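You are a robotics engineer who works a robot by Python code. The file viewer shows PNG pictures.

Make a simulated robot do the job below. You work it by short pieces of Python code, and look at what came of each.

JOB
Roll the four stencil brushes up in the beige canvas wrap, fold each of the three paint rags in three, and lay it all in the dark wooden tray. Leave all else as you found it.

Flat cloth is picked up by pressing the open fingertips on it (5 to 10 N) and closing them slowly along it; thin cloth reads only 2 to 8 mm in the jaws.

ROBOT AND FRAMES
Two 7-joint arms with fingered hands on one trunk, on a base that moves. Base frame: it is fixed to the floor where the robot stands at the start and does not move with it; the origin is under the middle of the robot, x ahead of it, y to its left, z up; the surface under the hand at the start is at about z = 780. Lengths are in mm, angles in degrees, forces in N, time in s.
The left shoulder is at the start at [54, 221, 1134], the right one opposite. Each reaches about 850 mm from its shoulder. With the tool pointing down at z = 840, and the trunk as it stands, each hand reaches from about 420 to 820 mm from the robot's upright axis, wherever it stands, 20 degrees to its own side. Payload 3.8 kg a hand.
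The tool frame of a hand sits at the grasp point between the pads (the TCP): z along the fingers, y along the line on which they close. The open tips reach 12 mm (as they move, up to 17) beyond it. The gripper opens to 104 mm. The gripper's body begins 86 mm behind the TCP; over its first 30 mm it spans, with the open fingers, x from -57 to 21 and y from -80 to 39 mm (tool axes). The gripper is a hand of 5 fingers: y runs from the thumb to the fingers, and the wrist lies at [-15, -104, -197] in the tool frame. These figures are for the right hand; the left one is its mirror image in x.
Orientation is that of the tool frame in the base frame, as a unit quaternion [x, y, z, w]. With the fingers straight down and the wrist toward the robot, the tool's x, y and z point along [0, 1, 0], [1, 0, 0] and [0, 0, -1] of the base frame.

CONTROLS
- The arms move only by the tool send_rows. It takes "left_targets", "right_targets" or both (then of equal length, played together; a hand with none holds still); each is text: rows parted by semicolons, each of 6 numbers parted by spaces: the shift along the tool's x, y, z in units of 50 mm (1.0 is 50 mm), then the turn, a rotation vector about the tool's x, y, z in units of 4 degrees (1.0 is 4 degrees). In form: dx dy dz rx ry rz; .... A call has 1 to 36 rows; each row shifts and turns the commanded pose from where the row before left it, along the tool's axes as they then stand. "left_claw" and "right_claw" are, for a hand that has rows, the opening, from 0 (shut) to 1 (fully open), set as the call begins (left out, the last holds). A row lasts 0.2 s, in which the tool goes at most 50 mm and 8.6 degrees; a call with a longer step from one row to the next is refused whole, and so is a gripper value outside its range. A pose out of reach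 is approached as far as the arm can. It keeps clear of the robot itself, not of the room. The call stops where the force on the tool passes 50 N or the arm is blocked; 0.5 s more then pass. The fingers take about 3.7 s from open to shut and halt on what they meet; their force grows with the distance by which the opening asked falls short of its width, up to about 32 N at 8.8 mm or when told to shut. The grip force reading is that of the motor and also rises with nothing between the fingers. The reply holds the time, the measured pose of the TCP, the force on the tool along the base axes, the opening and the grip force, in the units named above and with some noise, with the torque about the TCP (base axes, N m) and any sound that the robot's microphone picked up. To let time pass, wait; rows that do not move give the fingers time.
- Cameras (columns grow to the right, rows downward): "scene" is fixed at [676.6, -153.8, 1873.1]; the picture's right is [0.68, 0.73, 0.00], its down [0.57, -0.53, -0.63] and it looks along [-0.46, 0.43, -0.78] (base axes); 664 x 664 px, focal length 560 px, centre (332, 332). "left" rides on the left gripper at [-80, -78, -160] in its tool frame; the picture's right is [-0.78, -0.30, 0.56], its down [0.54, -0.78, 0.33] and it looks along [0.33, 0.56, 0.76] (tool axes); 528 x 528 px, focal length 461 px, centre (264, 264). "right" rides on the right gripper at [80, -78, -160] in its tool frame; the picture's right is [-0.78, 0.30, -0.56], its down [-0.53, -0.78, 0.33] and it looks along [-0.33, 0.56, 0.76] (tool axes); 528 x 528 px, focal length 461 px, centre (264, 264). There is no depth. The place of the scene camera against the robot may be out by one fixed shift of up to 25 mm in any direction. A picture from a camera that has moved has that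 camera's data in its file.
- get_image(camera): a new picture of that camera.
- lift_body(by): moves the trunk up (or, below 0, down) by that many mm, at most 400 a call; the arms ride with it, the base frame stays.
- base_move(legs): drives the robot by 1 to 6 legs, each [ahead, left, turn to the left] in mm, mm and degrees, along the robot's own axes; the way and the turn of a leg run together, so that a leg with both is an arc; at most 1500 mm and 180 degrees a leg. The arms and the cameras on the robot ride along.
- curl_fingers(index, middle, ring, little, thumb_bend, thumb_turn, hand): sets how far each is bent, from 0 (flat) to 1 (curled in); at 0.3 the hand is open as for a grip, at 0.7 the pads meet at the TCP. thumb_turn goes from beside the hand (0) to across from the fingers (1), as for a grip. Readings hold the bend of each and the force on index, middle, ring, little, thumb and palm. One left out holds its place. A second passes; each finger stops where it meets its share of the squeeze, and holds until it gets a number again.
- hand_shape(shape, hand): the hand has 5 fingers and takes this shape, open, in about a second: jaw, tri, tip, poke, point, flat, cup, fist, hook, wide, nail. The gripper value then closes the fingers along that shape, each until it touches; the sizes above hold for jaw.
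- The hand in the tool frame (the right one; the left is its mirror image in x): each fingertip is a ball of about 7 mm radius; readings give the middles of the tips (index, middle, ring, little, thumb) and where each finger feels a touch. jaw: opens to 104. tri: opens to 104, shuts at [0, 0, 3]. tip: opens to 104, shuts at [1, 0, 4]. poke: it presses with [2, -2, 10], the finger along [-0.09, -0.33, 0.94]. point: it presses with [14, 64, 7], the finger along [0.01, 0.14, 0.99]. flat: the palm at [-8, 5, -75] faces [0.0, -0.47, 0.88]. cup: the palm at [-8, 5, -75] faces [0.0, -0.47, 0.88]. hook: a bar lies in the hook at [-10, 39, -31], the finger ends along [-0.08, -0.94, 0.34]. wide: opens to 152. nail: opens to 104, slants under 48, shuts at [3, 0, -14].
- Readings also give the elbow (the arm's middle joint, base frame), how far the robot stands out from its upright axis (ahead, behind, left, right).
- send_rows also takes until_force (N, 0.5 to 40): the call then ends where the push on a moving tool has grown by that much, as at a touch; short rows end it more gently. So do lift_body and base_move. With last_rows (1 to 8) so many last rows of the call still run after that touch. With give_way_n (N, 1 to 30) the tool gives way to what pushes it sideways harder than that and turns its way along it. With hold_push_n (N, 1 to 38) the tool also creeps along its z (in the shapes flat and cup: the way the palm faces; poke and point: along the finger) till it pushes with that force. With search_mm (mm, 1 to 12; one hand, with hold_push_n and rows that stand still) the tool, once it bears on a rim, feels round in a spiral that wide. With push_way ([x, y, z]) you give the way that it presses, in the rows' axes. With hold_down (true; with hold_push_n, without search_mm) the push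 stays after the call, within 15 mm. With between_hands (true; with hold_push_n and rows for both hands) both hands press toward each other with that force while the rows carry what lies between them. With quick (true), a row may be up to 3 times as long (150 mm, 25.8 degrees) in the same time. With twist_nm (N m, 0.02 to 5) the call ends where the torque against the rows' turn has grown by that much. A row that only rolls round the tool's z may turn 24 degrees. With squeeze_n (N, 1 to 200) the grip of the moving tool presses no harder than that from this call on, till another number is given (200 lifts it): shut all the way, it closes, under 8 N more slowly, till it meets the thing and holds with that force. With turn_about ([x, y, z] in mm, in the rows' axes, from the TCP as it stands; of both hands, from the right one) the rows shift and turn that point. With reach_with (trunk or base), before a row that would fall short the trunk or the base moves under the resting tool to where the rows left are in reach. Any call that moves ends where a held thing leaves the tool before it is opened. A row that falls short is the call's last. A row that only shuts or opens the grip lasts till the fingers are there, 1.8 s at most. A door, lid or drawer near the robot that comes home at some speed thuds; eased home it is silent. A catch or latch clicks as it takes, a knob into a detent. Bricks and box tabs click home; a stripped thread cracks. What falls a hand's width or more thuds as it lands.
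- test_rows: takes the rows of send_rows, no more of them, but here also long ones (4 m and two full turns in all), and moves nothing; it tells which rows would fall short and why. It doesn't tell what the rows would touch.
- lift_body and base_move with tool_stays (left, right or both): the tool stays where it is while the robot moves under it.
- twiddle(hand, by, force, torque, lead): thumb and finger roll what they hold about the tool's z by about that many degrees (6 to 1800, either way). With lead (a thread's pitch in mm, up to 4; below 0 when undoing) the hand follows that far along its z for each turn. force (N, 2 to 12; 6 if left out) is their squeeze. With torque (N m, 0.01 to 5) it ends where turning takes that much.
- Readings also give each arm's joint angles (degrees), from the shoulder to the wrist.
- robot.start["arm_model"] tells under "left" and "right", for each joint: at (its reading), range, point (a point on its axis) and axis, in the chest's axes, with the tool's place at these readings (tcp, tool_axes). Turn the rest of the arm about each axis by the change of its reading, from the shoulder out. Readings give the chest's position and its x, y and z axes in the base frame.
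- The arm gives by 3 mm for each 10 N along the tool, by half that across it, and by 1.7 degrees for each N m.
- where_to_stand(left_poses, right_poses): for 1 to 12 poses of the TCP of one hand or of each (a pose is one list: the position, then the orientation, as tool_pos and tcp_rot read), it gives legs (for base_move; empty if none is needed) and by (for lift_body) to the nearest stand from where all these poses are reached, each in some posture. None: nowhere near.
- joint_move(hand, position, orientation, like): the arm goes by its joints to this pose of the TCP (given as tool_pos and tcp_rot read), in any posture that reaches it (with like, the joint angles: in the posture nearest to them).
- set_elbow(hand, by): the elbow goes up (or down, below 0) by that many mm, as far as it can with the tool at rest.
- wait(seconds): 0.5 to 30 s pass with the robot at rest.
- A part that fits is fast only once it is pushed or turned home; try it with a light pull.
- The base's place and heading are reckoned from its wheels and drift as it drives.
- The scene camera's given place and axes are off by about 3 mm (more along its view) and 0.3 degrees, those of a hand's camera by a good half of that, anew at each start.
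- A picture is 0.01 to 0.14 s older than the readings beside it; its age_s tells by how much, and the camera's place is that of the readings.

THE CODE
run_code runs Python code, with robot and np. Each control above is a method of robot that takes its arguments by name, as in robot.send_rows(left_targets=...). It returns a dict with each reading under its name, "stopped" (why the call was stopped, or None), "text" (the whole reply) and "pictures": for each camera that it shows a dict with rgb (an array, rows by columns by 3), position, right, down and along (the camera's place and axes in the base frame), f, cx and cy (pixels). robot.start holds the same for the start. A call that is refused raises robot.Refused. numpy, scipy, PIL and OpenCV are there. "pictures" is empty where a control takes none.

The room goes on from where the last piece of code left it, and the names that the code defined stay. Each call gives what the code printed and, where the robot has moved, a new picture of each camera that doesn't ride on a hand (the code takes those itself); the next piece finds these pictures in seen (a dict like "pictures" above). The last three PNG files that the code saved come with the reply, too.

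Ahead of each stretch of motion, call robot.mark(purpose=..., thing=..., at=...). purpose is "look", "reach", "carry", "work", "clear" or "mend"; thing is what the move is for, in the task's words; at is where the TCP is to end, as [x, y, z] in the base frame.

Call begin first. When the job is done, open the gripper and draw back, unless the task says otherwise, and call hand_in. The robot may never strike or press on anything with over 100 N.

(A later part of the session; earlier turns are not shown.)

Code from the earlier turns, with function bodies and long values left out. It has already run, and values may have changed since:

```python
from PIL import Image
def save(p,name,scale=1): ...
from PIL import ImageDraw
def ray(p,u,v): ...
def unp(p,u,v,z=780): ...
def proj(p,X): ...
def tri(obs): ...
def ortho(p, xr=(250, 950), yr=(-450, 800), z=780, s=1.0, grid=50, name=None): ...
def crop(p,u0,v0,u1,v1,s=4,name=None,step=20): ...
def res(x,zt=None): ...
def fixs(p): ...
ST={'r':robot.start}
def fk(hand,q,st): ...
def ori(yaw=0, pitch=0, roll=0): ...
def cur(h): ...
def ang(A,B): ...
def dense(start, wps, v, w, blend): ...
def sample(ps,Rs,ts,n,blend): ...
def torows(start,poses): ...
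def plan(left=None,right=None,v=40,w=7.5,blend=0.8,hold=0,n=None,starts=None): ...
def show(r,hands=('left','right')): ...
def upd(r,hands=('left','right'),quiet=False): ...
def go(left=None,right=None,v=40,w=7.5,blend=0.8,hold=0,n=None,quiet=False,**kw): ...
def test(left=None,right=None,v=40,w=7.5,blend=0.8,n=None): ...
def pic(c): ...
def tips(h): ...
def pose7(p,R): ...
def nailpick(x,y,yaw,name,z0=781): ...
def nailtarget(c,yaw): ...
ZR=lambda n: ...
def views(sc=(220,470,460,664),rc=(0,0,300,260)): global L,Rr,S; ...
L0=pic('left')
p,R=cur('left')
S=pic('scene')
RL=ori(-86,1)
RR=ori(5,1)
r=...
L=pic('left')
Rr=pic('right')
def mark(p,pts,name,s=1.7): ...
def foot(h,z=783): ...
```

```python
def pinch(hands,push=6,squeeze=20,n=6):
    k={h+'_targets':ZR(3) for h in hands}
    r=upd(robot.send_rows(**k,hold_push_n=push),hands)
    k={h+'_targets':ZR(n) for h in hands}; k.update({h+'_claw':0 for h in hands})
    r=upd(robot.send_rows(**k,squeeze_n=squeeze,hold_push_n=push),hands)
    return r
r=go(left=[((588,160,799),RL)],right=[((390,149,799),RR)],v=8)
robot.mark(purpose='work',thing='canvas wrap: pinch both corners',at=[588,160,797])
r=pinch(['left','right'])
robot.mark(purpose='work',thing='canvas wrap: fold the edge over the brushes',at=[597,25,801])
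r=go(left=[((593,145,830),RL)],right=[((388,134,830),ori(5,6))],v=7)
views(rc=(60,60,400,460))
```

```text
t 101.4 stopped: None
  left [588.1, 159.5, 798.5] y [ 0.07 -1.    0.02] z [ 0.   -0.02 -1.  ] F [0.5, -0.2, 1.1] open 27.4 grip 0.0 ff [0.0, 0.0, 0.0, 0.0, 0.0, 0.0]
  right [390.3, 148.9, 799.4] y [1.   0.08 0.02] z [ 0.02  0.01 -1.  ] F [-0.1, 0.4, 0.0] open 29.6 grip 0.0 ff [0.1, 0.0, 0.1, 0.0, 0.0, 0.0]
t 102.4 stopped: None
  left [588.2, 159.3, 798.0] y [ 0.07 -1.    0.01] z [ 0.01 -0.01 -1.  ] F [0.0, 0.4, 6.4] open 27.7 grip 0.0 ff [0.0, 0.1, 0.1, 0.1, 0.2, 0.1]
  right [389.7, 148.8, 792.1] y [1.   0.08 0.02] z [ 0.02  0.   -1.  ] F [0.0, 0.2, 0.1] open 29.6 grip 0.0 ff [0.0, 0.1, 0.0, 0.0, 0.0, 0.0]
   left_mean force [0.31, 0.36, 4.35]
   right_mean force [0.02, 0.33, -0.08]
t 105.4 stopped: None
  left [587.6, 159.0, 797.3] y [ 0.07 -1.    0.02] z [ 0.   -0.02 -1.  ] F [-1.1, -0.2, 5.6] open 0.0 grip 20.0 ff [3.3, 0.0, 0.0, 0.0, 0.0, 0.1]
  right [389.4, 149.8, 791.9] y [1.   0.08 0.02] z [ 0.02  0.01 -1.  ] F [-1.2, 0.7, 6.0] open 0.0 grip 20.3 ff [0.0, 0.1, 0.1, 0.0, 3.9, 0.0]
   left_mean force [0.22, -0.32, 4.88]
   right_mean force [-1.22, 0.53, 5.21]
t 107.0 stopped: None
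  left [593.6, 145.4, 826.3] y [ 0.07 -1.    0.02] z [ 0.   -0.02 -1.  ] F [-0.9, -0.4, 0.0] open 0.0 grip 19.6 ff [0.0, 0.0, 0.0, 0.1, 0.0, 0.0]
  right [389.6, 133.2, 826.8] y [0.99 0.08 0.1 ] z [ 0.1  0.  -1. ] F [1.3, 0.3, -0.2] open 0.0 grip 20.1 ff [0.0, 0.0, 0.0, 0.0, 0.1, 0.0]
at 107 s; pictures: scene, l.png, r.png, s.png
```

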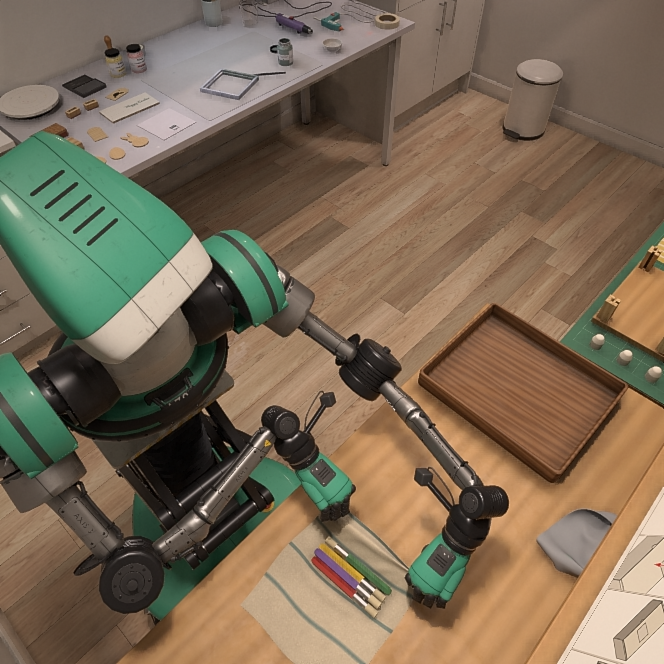

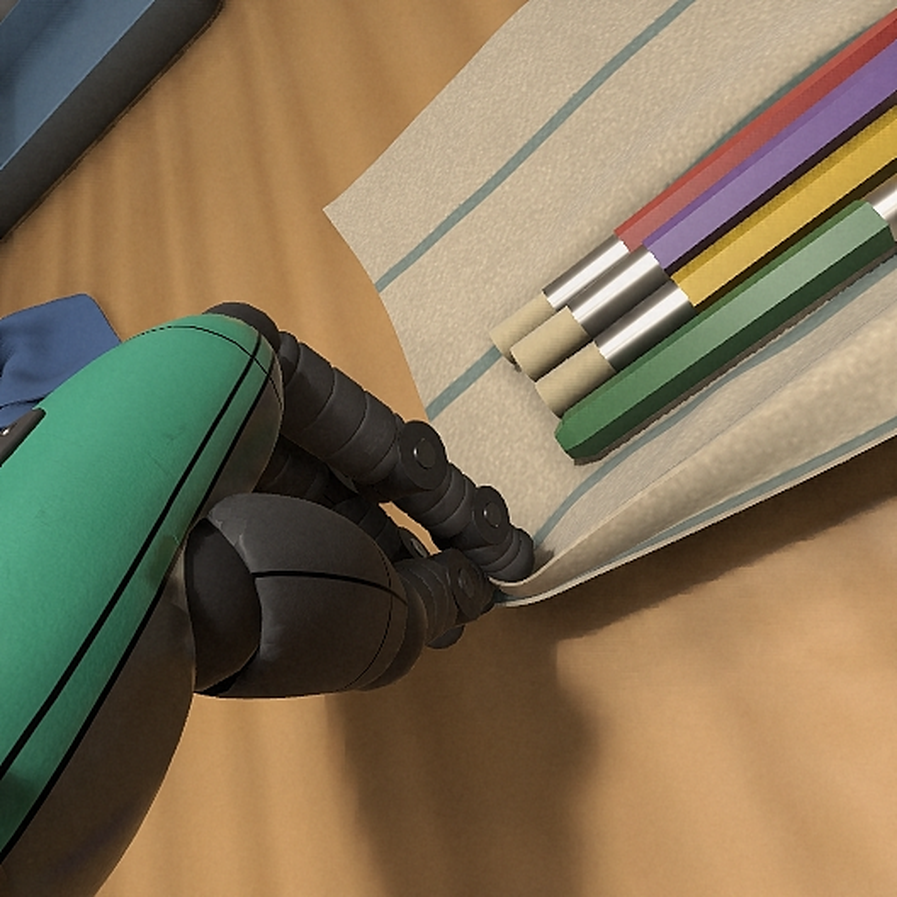

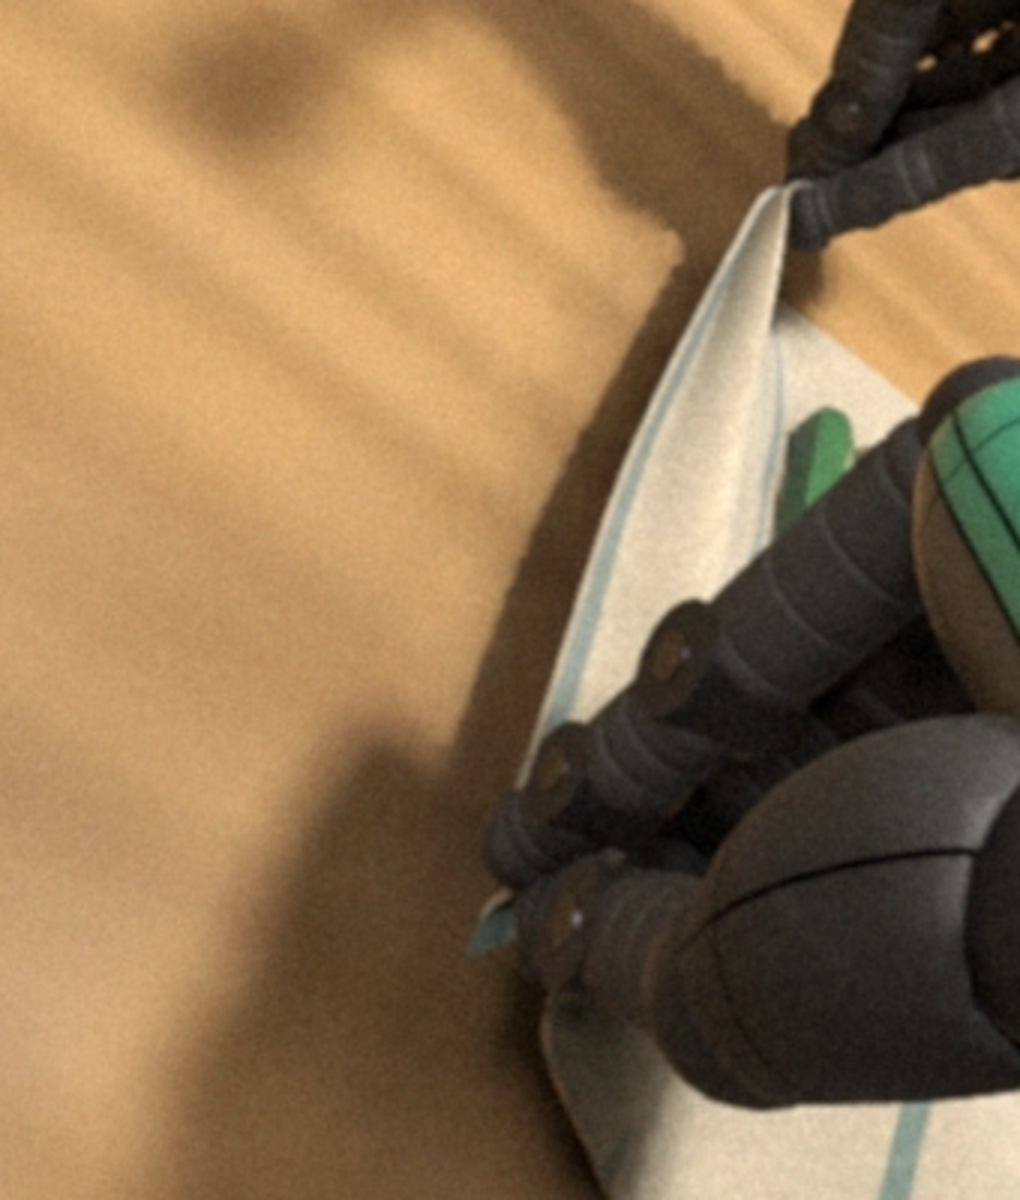

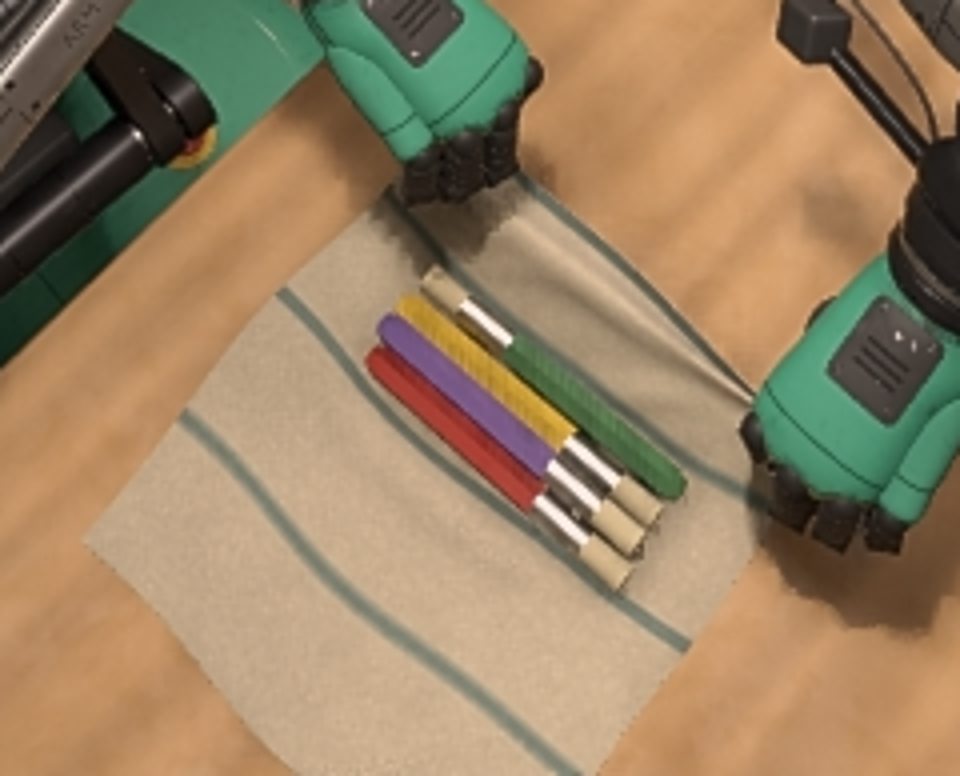

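```python
ortho(S,xr=(300,700),yr=(-200,300),z=786,s=2.4,name='o.png')
print(tips('left'),tips('right'))
```

```text
[[582.4 140.3 822.3]
 [605.2 149.  824.2]
 [621.6 148.2 825.5]
 [635.5 145.8 837.5]
 [595.  143.2 824.3]] [[390.7 140.4 823. ]
 [391.3 120.4 823.4]
 [390.9 105.7 825. ]
 [394.3  90.1 838.6]
 [383.8 131.4 823.4]]
at 107 s; pictures: o.png
```

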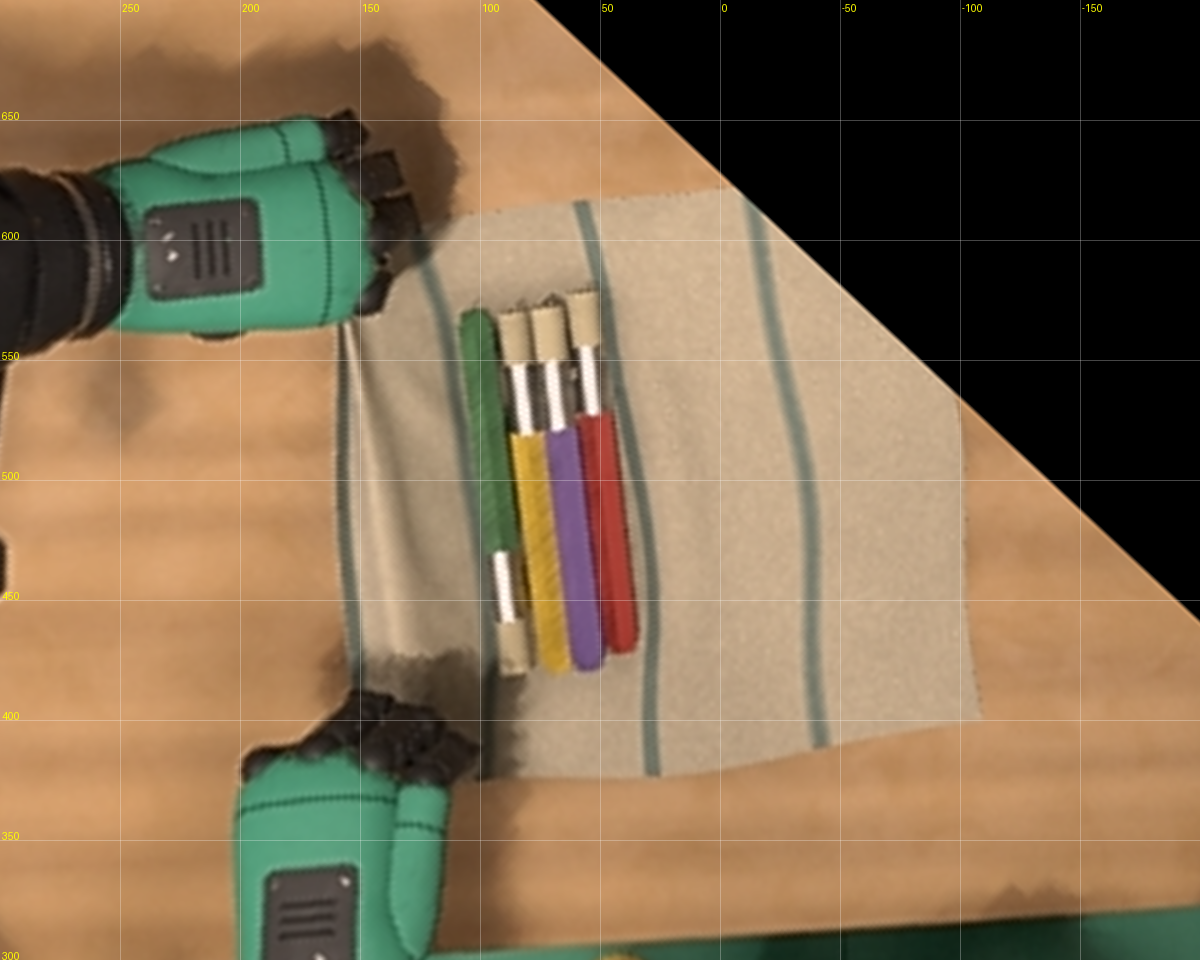

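```python
th=np.radians(6.5); U=np.array([np.sin(th),-np.cos(th),0]); Wv=np.array([np.cos(th),np.sin(th),0]); O=np.array([492,174,0.])
def SW(s,w,z): return O+U*s+Wv*w+np.array([0,0,z])
ZL,ZRt=797.5,792.0
RL=ori(-84,0)
r=go(left=[(SW(85,97.5,ZL+52),RL),(SW(135,97.5,ZL+50),RL),(SW(180,97.5,ZL+32),RL),(SW(202,97.5,ZL+16),RL)],
     right=[(SW(82,-106,ZRt+52),ori(6,12)),(SW(133,-106,ZRt+50),ori(6,18)),(SW(178,-106.5,ZRt+32),ori(6,22)),(SW(200,-107,ZRt+16),ori(6,22))],v=10)
views(rc=(0,0,400,528))
```

```text
t 111.4 stopped: None
  left [611.1, -15.6, 812.0] y [ 0.1  -0.99 -0.01] z [ 0.    0.01 -1.  ] F [0.0, -0.1, 0.2] open 0.0 grip 19.9 ff [0.0, 0.0, 0.0, 0.0, 0.1, 0.1]
  right [408.5, -36.6, 808.1] y [0.92 0.1  0.38] z [ 0.37  0.05 -0.93] F [0.1, 0.5, 0.0] open 0.0 grip 19.8 ff [0.0, 0.0, 0.0, 0.1, 0.0, 0.0]
at 111 s; pictures: scene, l.png, r.png, s.png
```

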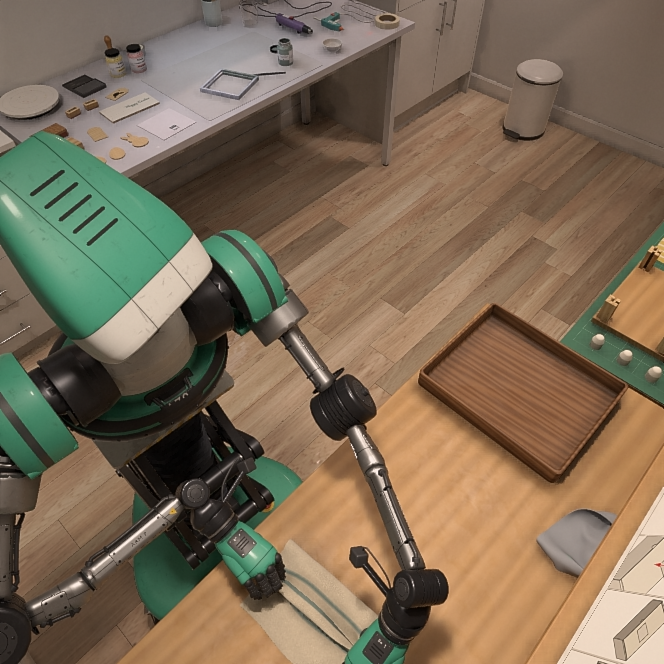

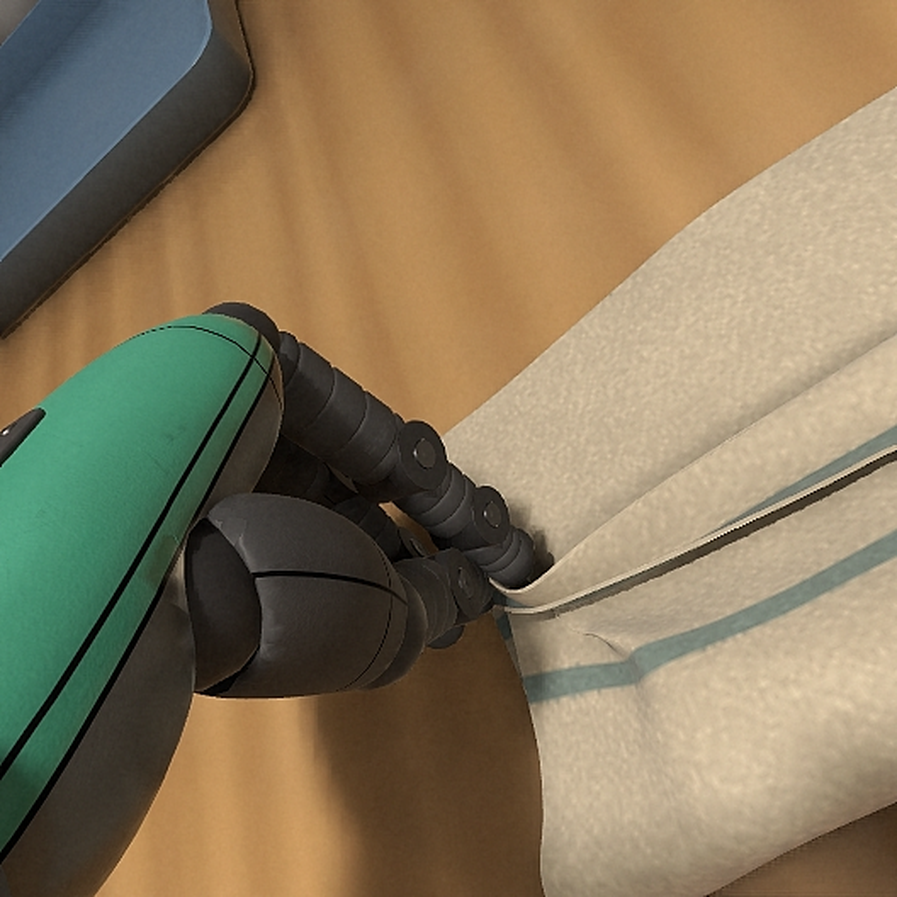

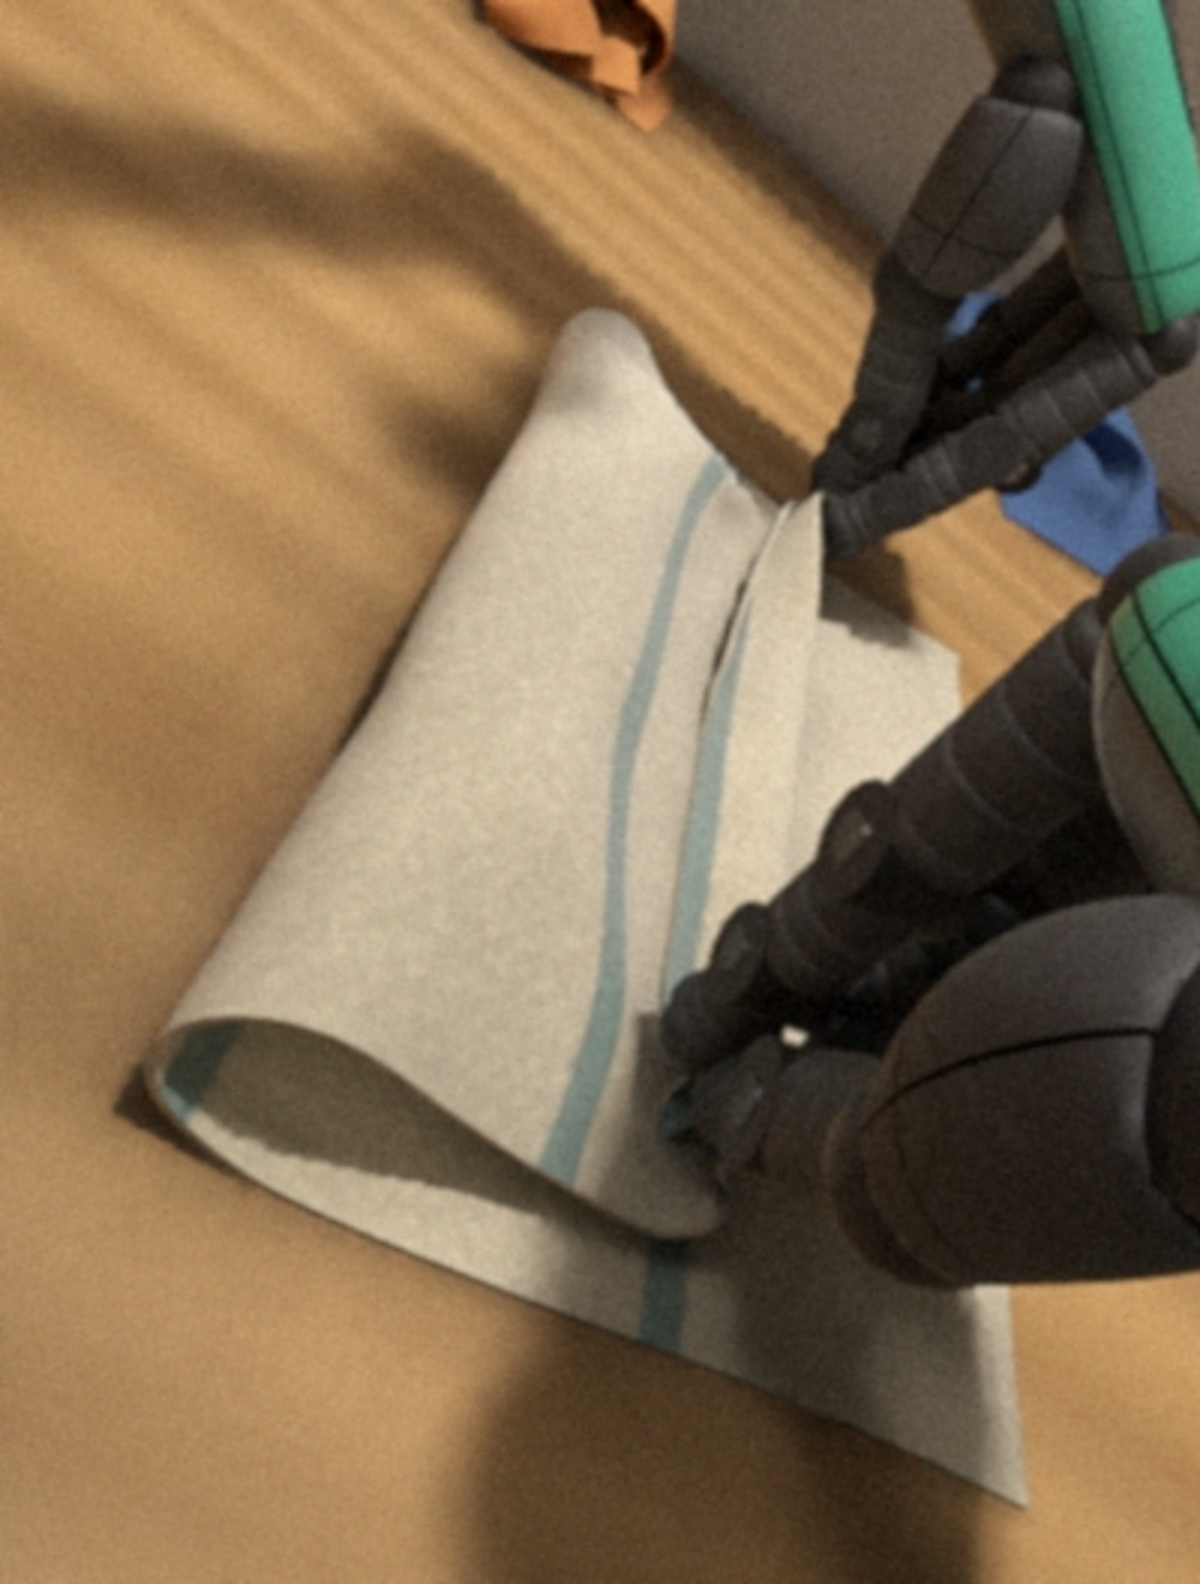

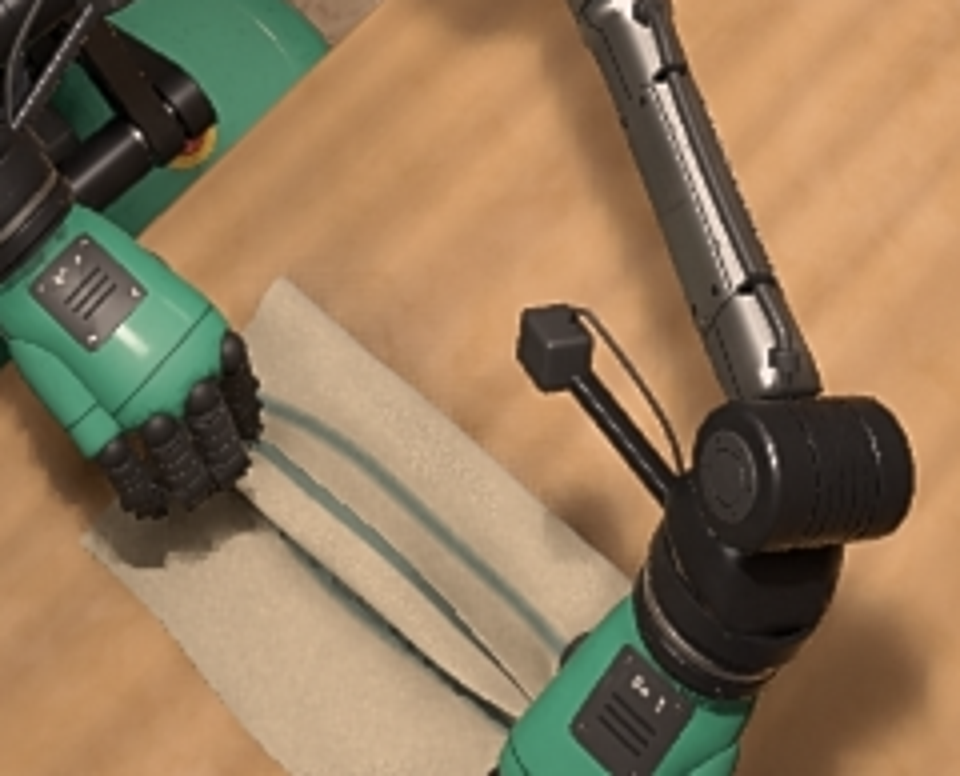

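```python
S_a=S
ortho(S,xr=(300,700),yr=(-200,300),z=795,s=2.4,name='o0.png')
robot.mark(purpose='work',thing='canvas wrap: lay the flap straight',at=SW(238,97.5,ZL+9).round().tolist())
r=go(left=[(SW(222,97.5,ZL+16),ori(-84,-8)),(SW(238,97.5,ZL+9),ori(-84,-15))],
     right=[(SW(220,-107,ZRt+16),ori(6,22)),(SW(236,-107,ZRt+9),ori(6,22))],v=8)
L=pic('left');Rr=pic('right');S=pic('scene')
save(Rr,'r.png',2); save(L,'l.png',1.7)
```

```text
t 112.8 stopped: None
  left [615.3, -51.6, 806.6] y [ 0.1  -0.96 -0.26] z [-0.03  0.26 -0.97] F [0.1, -0.4, 0.0] open 0.0 grip 20.3 ff [0.1, 0.1, 0.0, 0.1, 0.1, 0.0]
  right [411.9, -72.8, 801.4] y [0.92 0.1  0.38] z [ 0.38  0.03 -0.92] F [0.3, 0.3, 0.3] open 0.0 grip 20.1 ff [0.1, 0.1, 0.0, 0.1, 0.1, 0.0]
at 114 s; pictures: scene, o0.png, r.png, l.png
```

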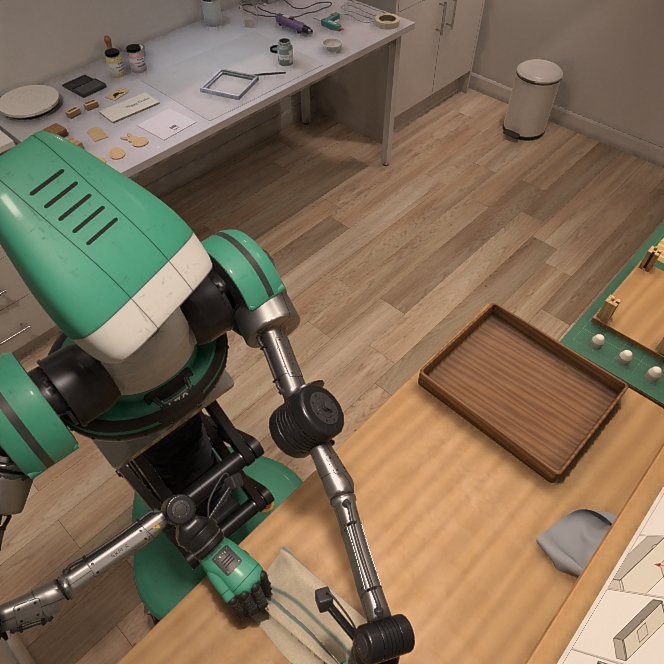

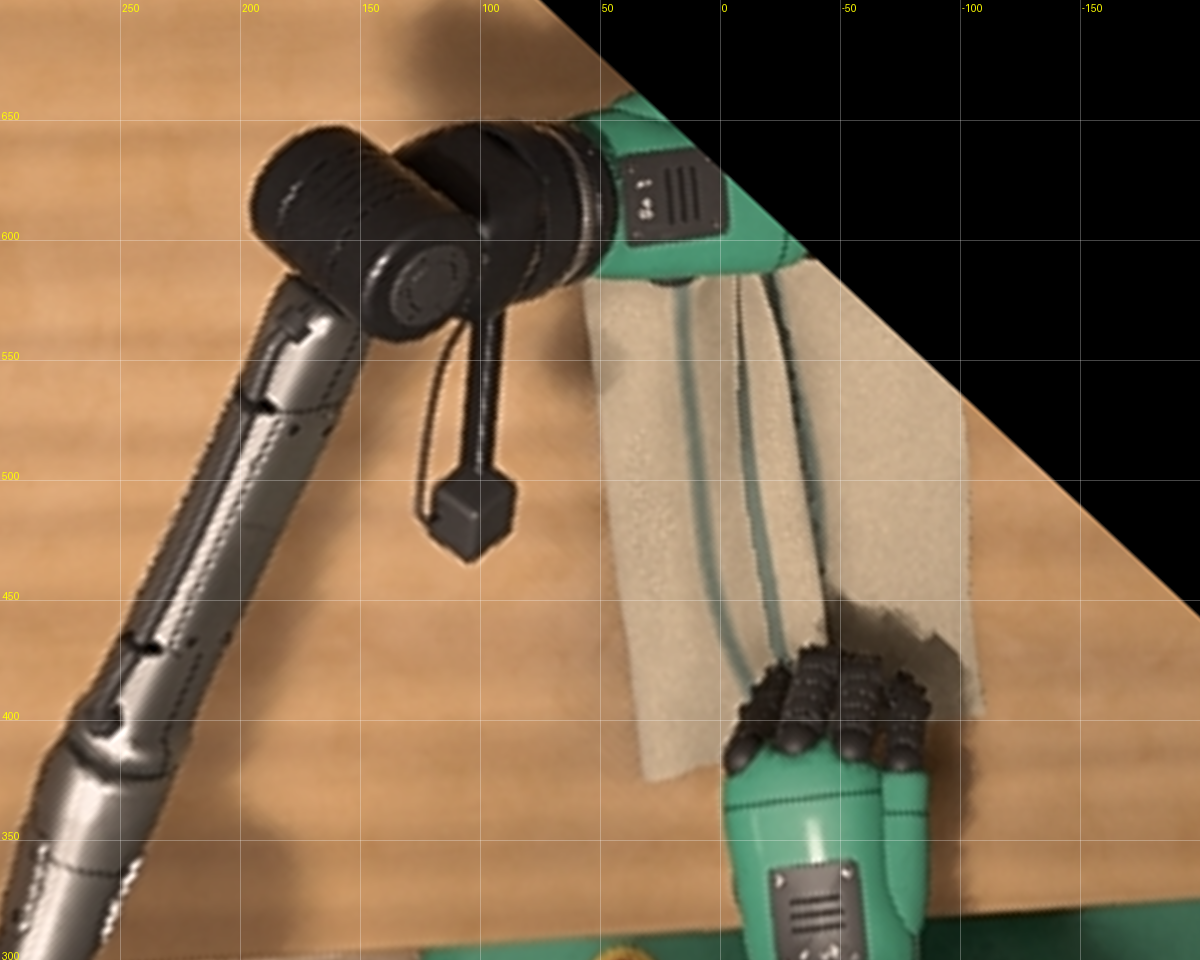

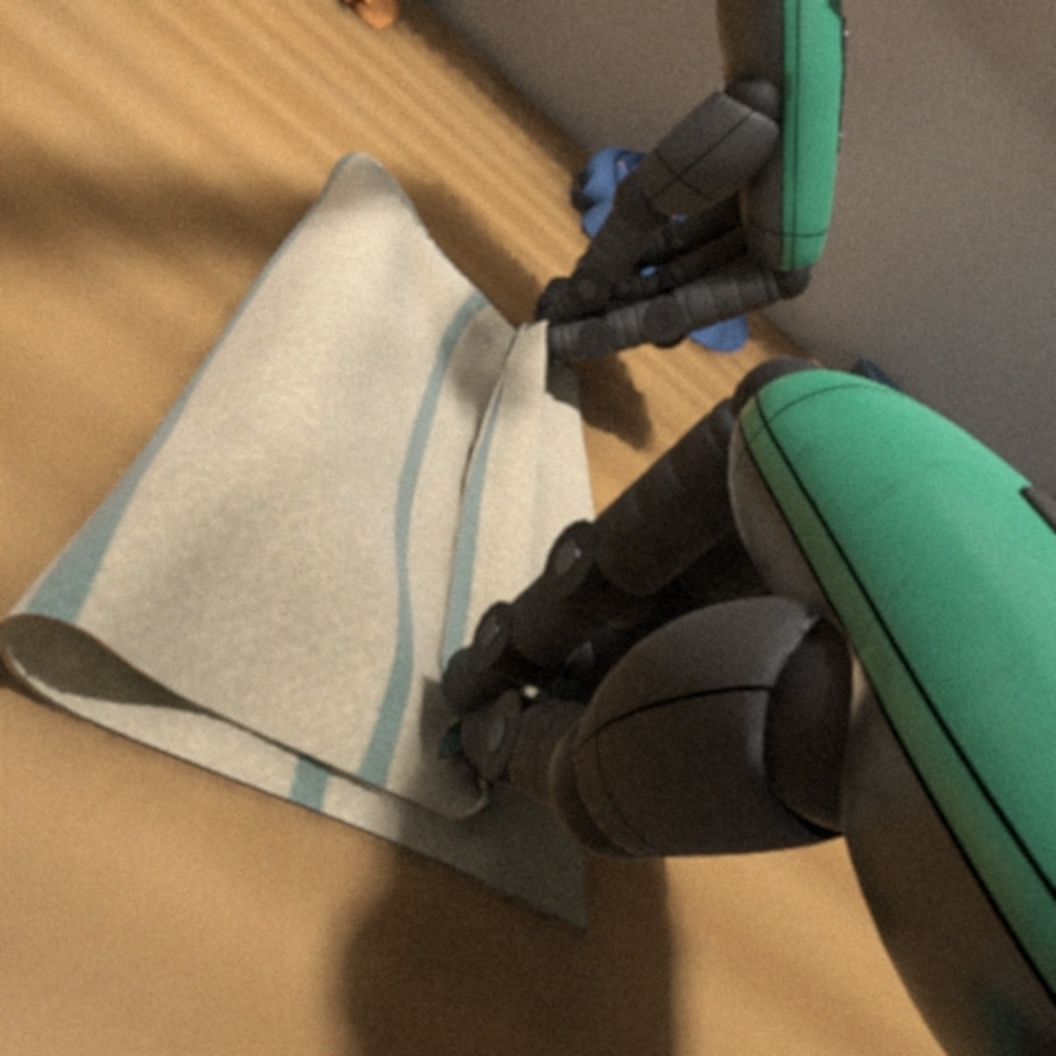

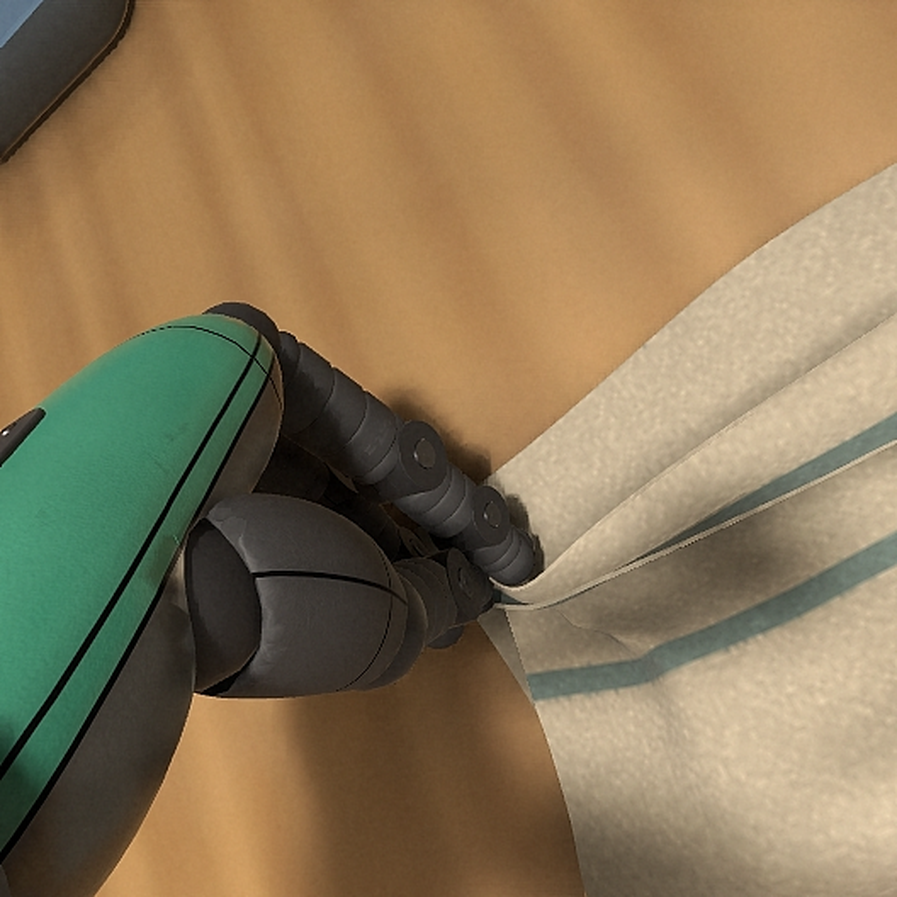

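```python
robot.mark(purpose='clear',thing='canvas wrap',at=SW(200,60,ZL+90).round().tolist())
r=go(left=[(SW(242,97.5,ZL+12),ori(-84,-15))],right=[(SW(240,-107,ZRt+13),ori(6,22))],n=3,left_claw=0.2,right_claw=0.2,quiet=True)
r=go(left=[(SW(252,100,ZL+40),ori(-84,-12))],right=[(SW(250,-110,ZRt+42),ori(6,18))],v=10,quiet=True)
r=go(left=[(SW(190,70,ZL+95),ori(-84,5))],right=[(SW(290,-120,ZRt+110),ori(25,12))],v=25)
L=pic('left');Rr=pic('right');S=pic('scene')
save(Rr,'r.png',2); save(L,'l.png',1.7); crop(S,220,470,460,664,4,'s.png',step=0)
```

```text
t 117.7 stopped: None
  left [603.1, -36.0, 865.4] y [ 0.1  -0.99 -0.06] z [-0.01  0.06 -1.  ] F [0.3, -0.1, 0.7] open 19.7 grip 0.1 ff [0.0, 0.1, 0.0, 0.0, 0.0, 0.1]
  right [410.7, -99.1, 853.5] y [0.94 0.19 0.28] z [ 0.27  0.05 -0.96] F [-0.3, 0.2, -0.1] open 22.0 grip 0.1 ff [0.0, 0.0, 0.0, 0.0, 0.0, 0.0]
at 118 s; pictures: scene, r.png, l.png, s.png
```

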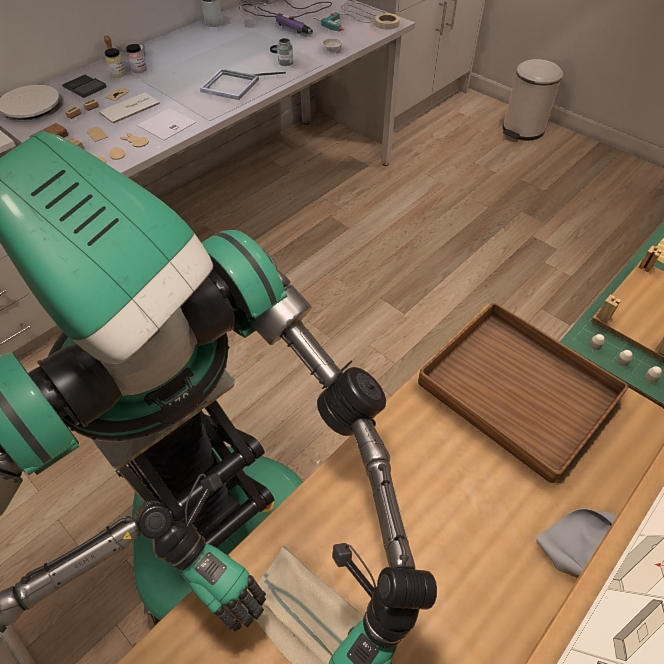

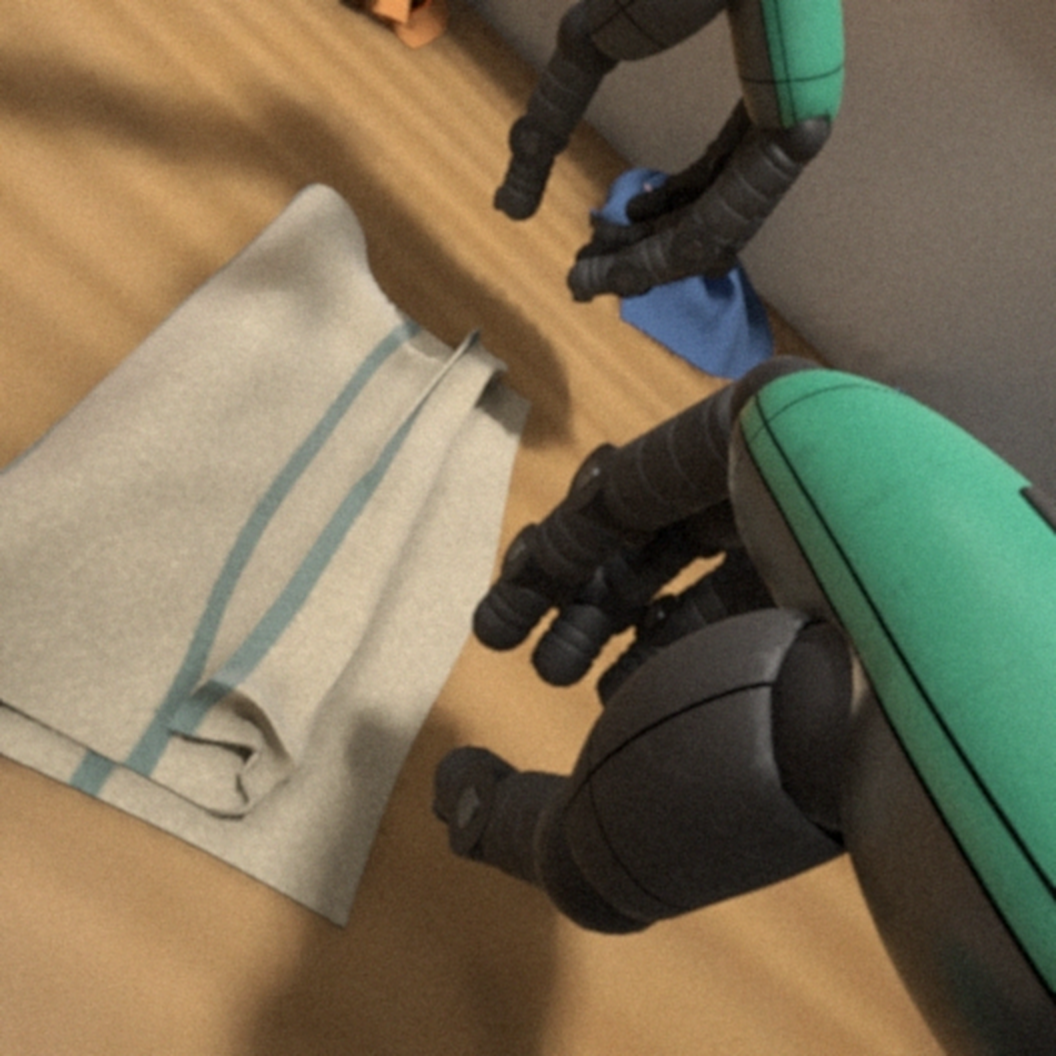

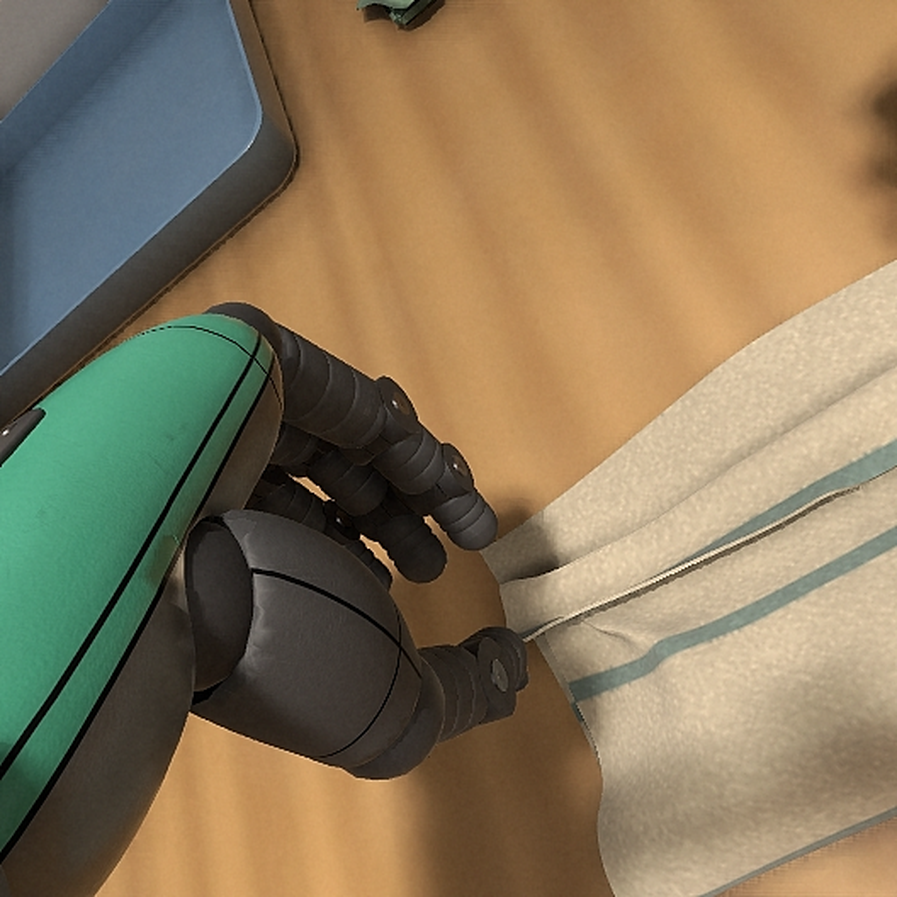

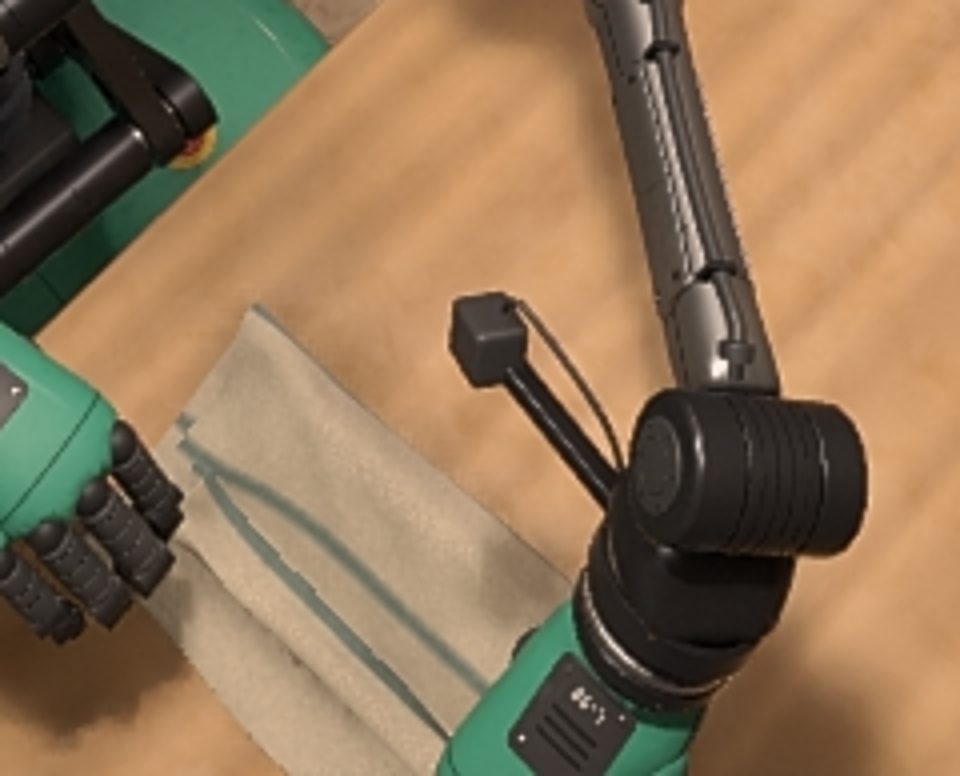

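```python
print(ST['r']['text'])
r=upd(robot.wait(seconds=0.5))
L=pic('left');Rr=pic('right');S=pic('scene')
print(L['position'],Rr['position'])
ortho(Rr,xr=(350,680),yr=(-180,120),z=792,s=3,name='o.png',grid=25)
ortho(S,xr=(350,680),yr=(-180,120),z=792,s=3,name='o2.png',grid=25)
```

```text
t: 117.7
left_tool_pos: [603.1, -36.0, 865.4]
left_tcp_rot: [0.998, 0.052, -0.002, -0.029]
left_wrist_force: [0.3, -0.1, 0.7]
left_torque: [0.06, 0.03, -0.02]
left_opening: 19.7
left_grasp_force: 0.1
left_shape: jaw
left_bend: [0.62, 0.62, 0.62, 0.62, 0.62, 1.0]
left_finger forces: [0.0, 0.1, 0.0, 0.0, 0.0, 0.1]
left_fingertips: [[-5.7, 17.2, 4.2], [11.4, 17.4, 3.8], [28.1, 17.6, -0.7], [43.5, 20.6, -11.7], [0.5, -18.3, 2.5]]
left_joint angles: [74.0, 5.4, -50.7, 53.2, 73.1, -78.4, -49.5]
left_elbow: [328.0, 226.0, 1028.0]
right_tool_pos: [410.7, -99.1, 853.5]
right_tcp_rot: [0.626, 0.768, 0.106, 0.091]
right_wrist_force: [-0.3, 0.2, -0.1]
right_torque: [-0.01, -0.04, -0.03]
right_opening: 22.0
right_grasp_force: 0.1
right_shape: jaw
right_bend: [0.62, 0.62, 0.62, 0.62, 0.61, 1.0]
right_finger forces: [0.0, 0.0, 0.0, 0.0, 0.0, 0.0]
right_fingertips: [[5.9, 18.3, 4.4], [-11.1, 18.4, 4.2], [-28.0, 18.1, 0.4], [-42.6, 19.9, -11.6], [0.2, -19.3, 3.1]]
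right_joint angles: [66.8, 61.9, -87.9, 143.8, 7.6, -73.1, 80.6]
right_elbow: [194.0, -465.0, 1048.0]
right hand out of reach, approached as far as the arm can: row 2 (row 2: joint 4 at its end (1 is at the shoulder); short by 17.0 mm and 4.0 degrees)
left joints allow a turn about the tool's z of: [20.0, -150.0]
right joints allow a turn about the tool's z of: [50.0, -260.0]
trunk travel left (down, up): [-214.0, 243.0]
robot x, y, heading: [-1.4, 0.9, 0.1]
stands out: [660.0, 320.0, 310.0, 520.0]
chest position: [15.4, 0.1, 1139.9]
chest axes: [[0.9878, -0.0001, -0.1556], [0.0001, 1.0, -0.0001], [0.1556, 0.0, 0.9878]]
t 118.2 stopped: None
  left [603.1, -36.3, 865.5] y [ 0.1  -0.99 -0.06] z [-0.01  0.06 -1.  ] F [0.3, -0.2, 0.5] open 19.7 grip 0.1 ff [0.0, 0.0, 0.0, 0.0, 0.0, 0.0]
  right [410.6, -99.2, 853.5] y [0.94 0.2  0.28] z [ 0.27  0.05 -0.96] F [0.0, 0.3, -0.1] open 22.0 grip 0.1 ff [0.0, 0.1, 0.0, 0.0, 0.0, 0.0]
   left_mean force [0.29, -0.15, 0.44]
   right_mean force [-0.06, 0.28, -0.02]
[ 517.3   22.7 1029.8] [278.1 -43.8 984.2]
at 118 s; pictures: scene, o.png, o2.png
```

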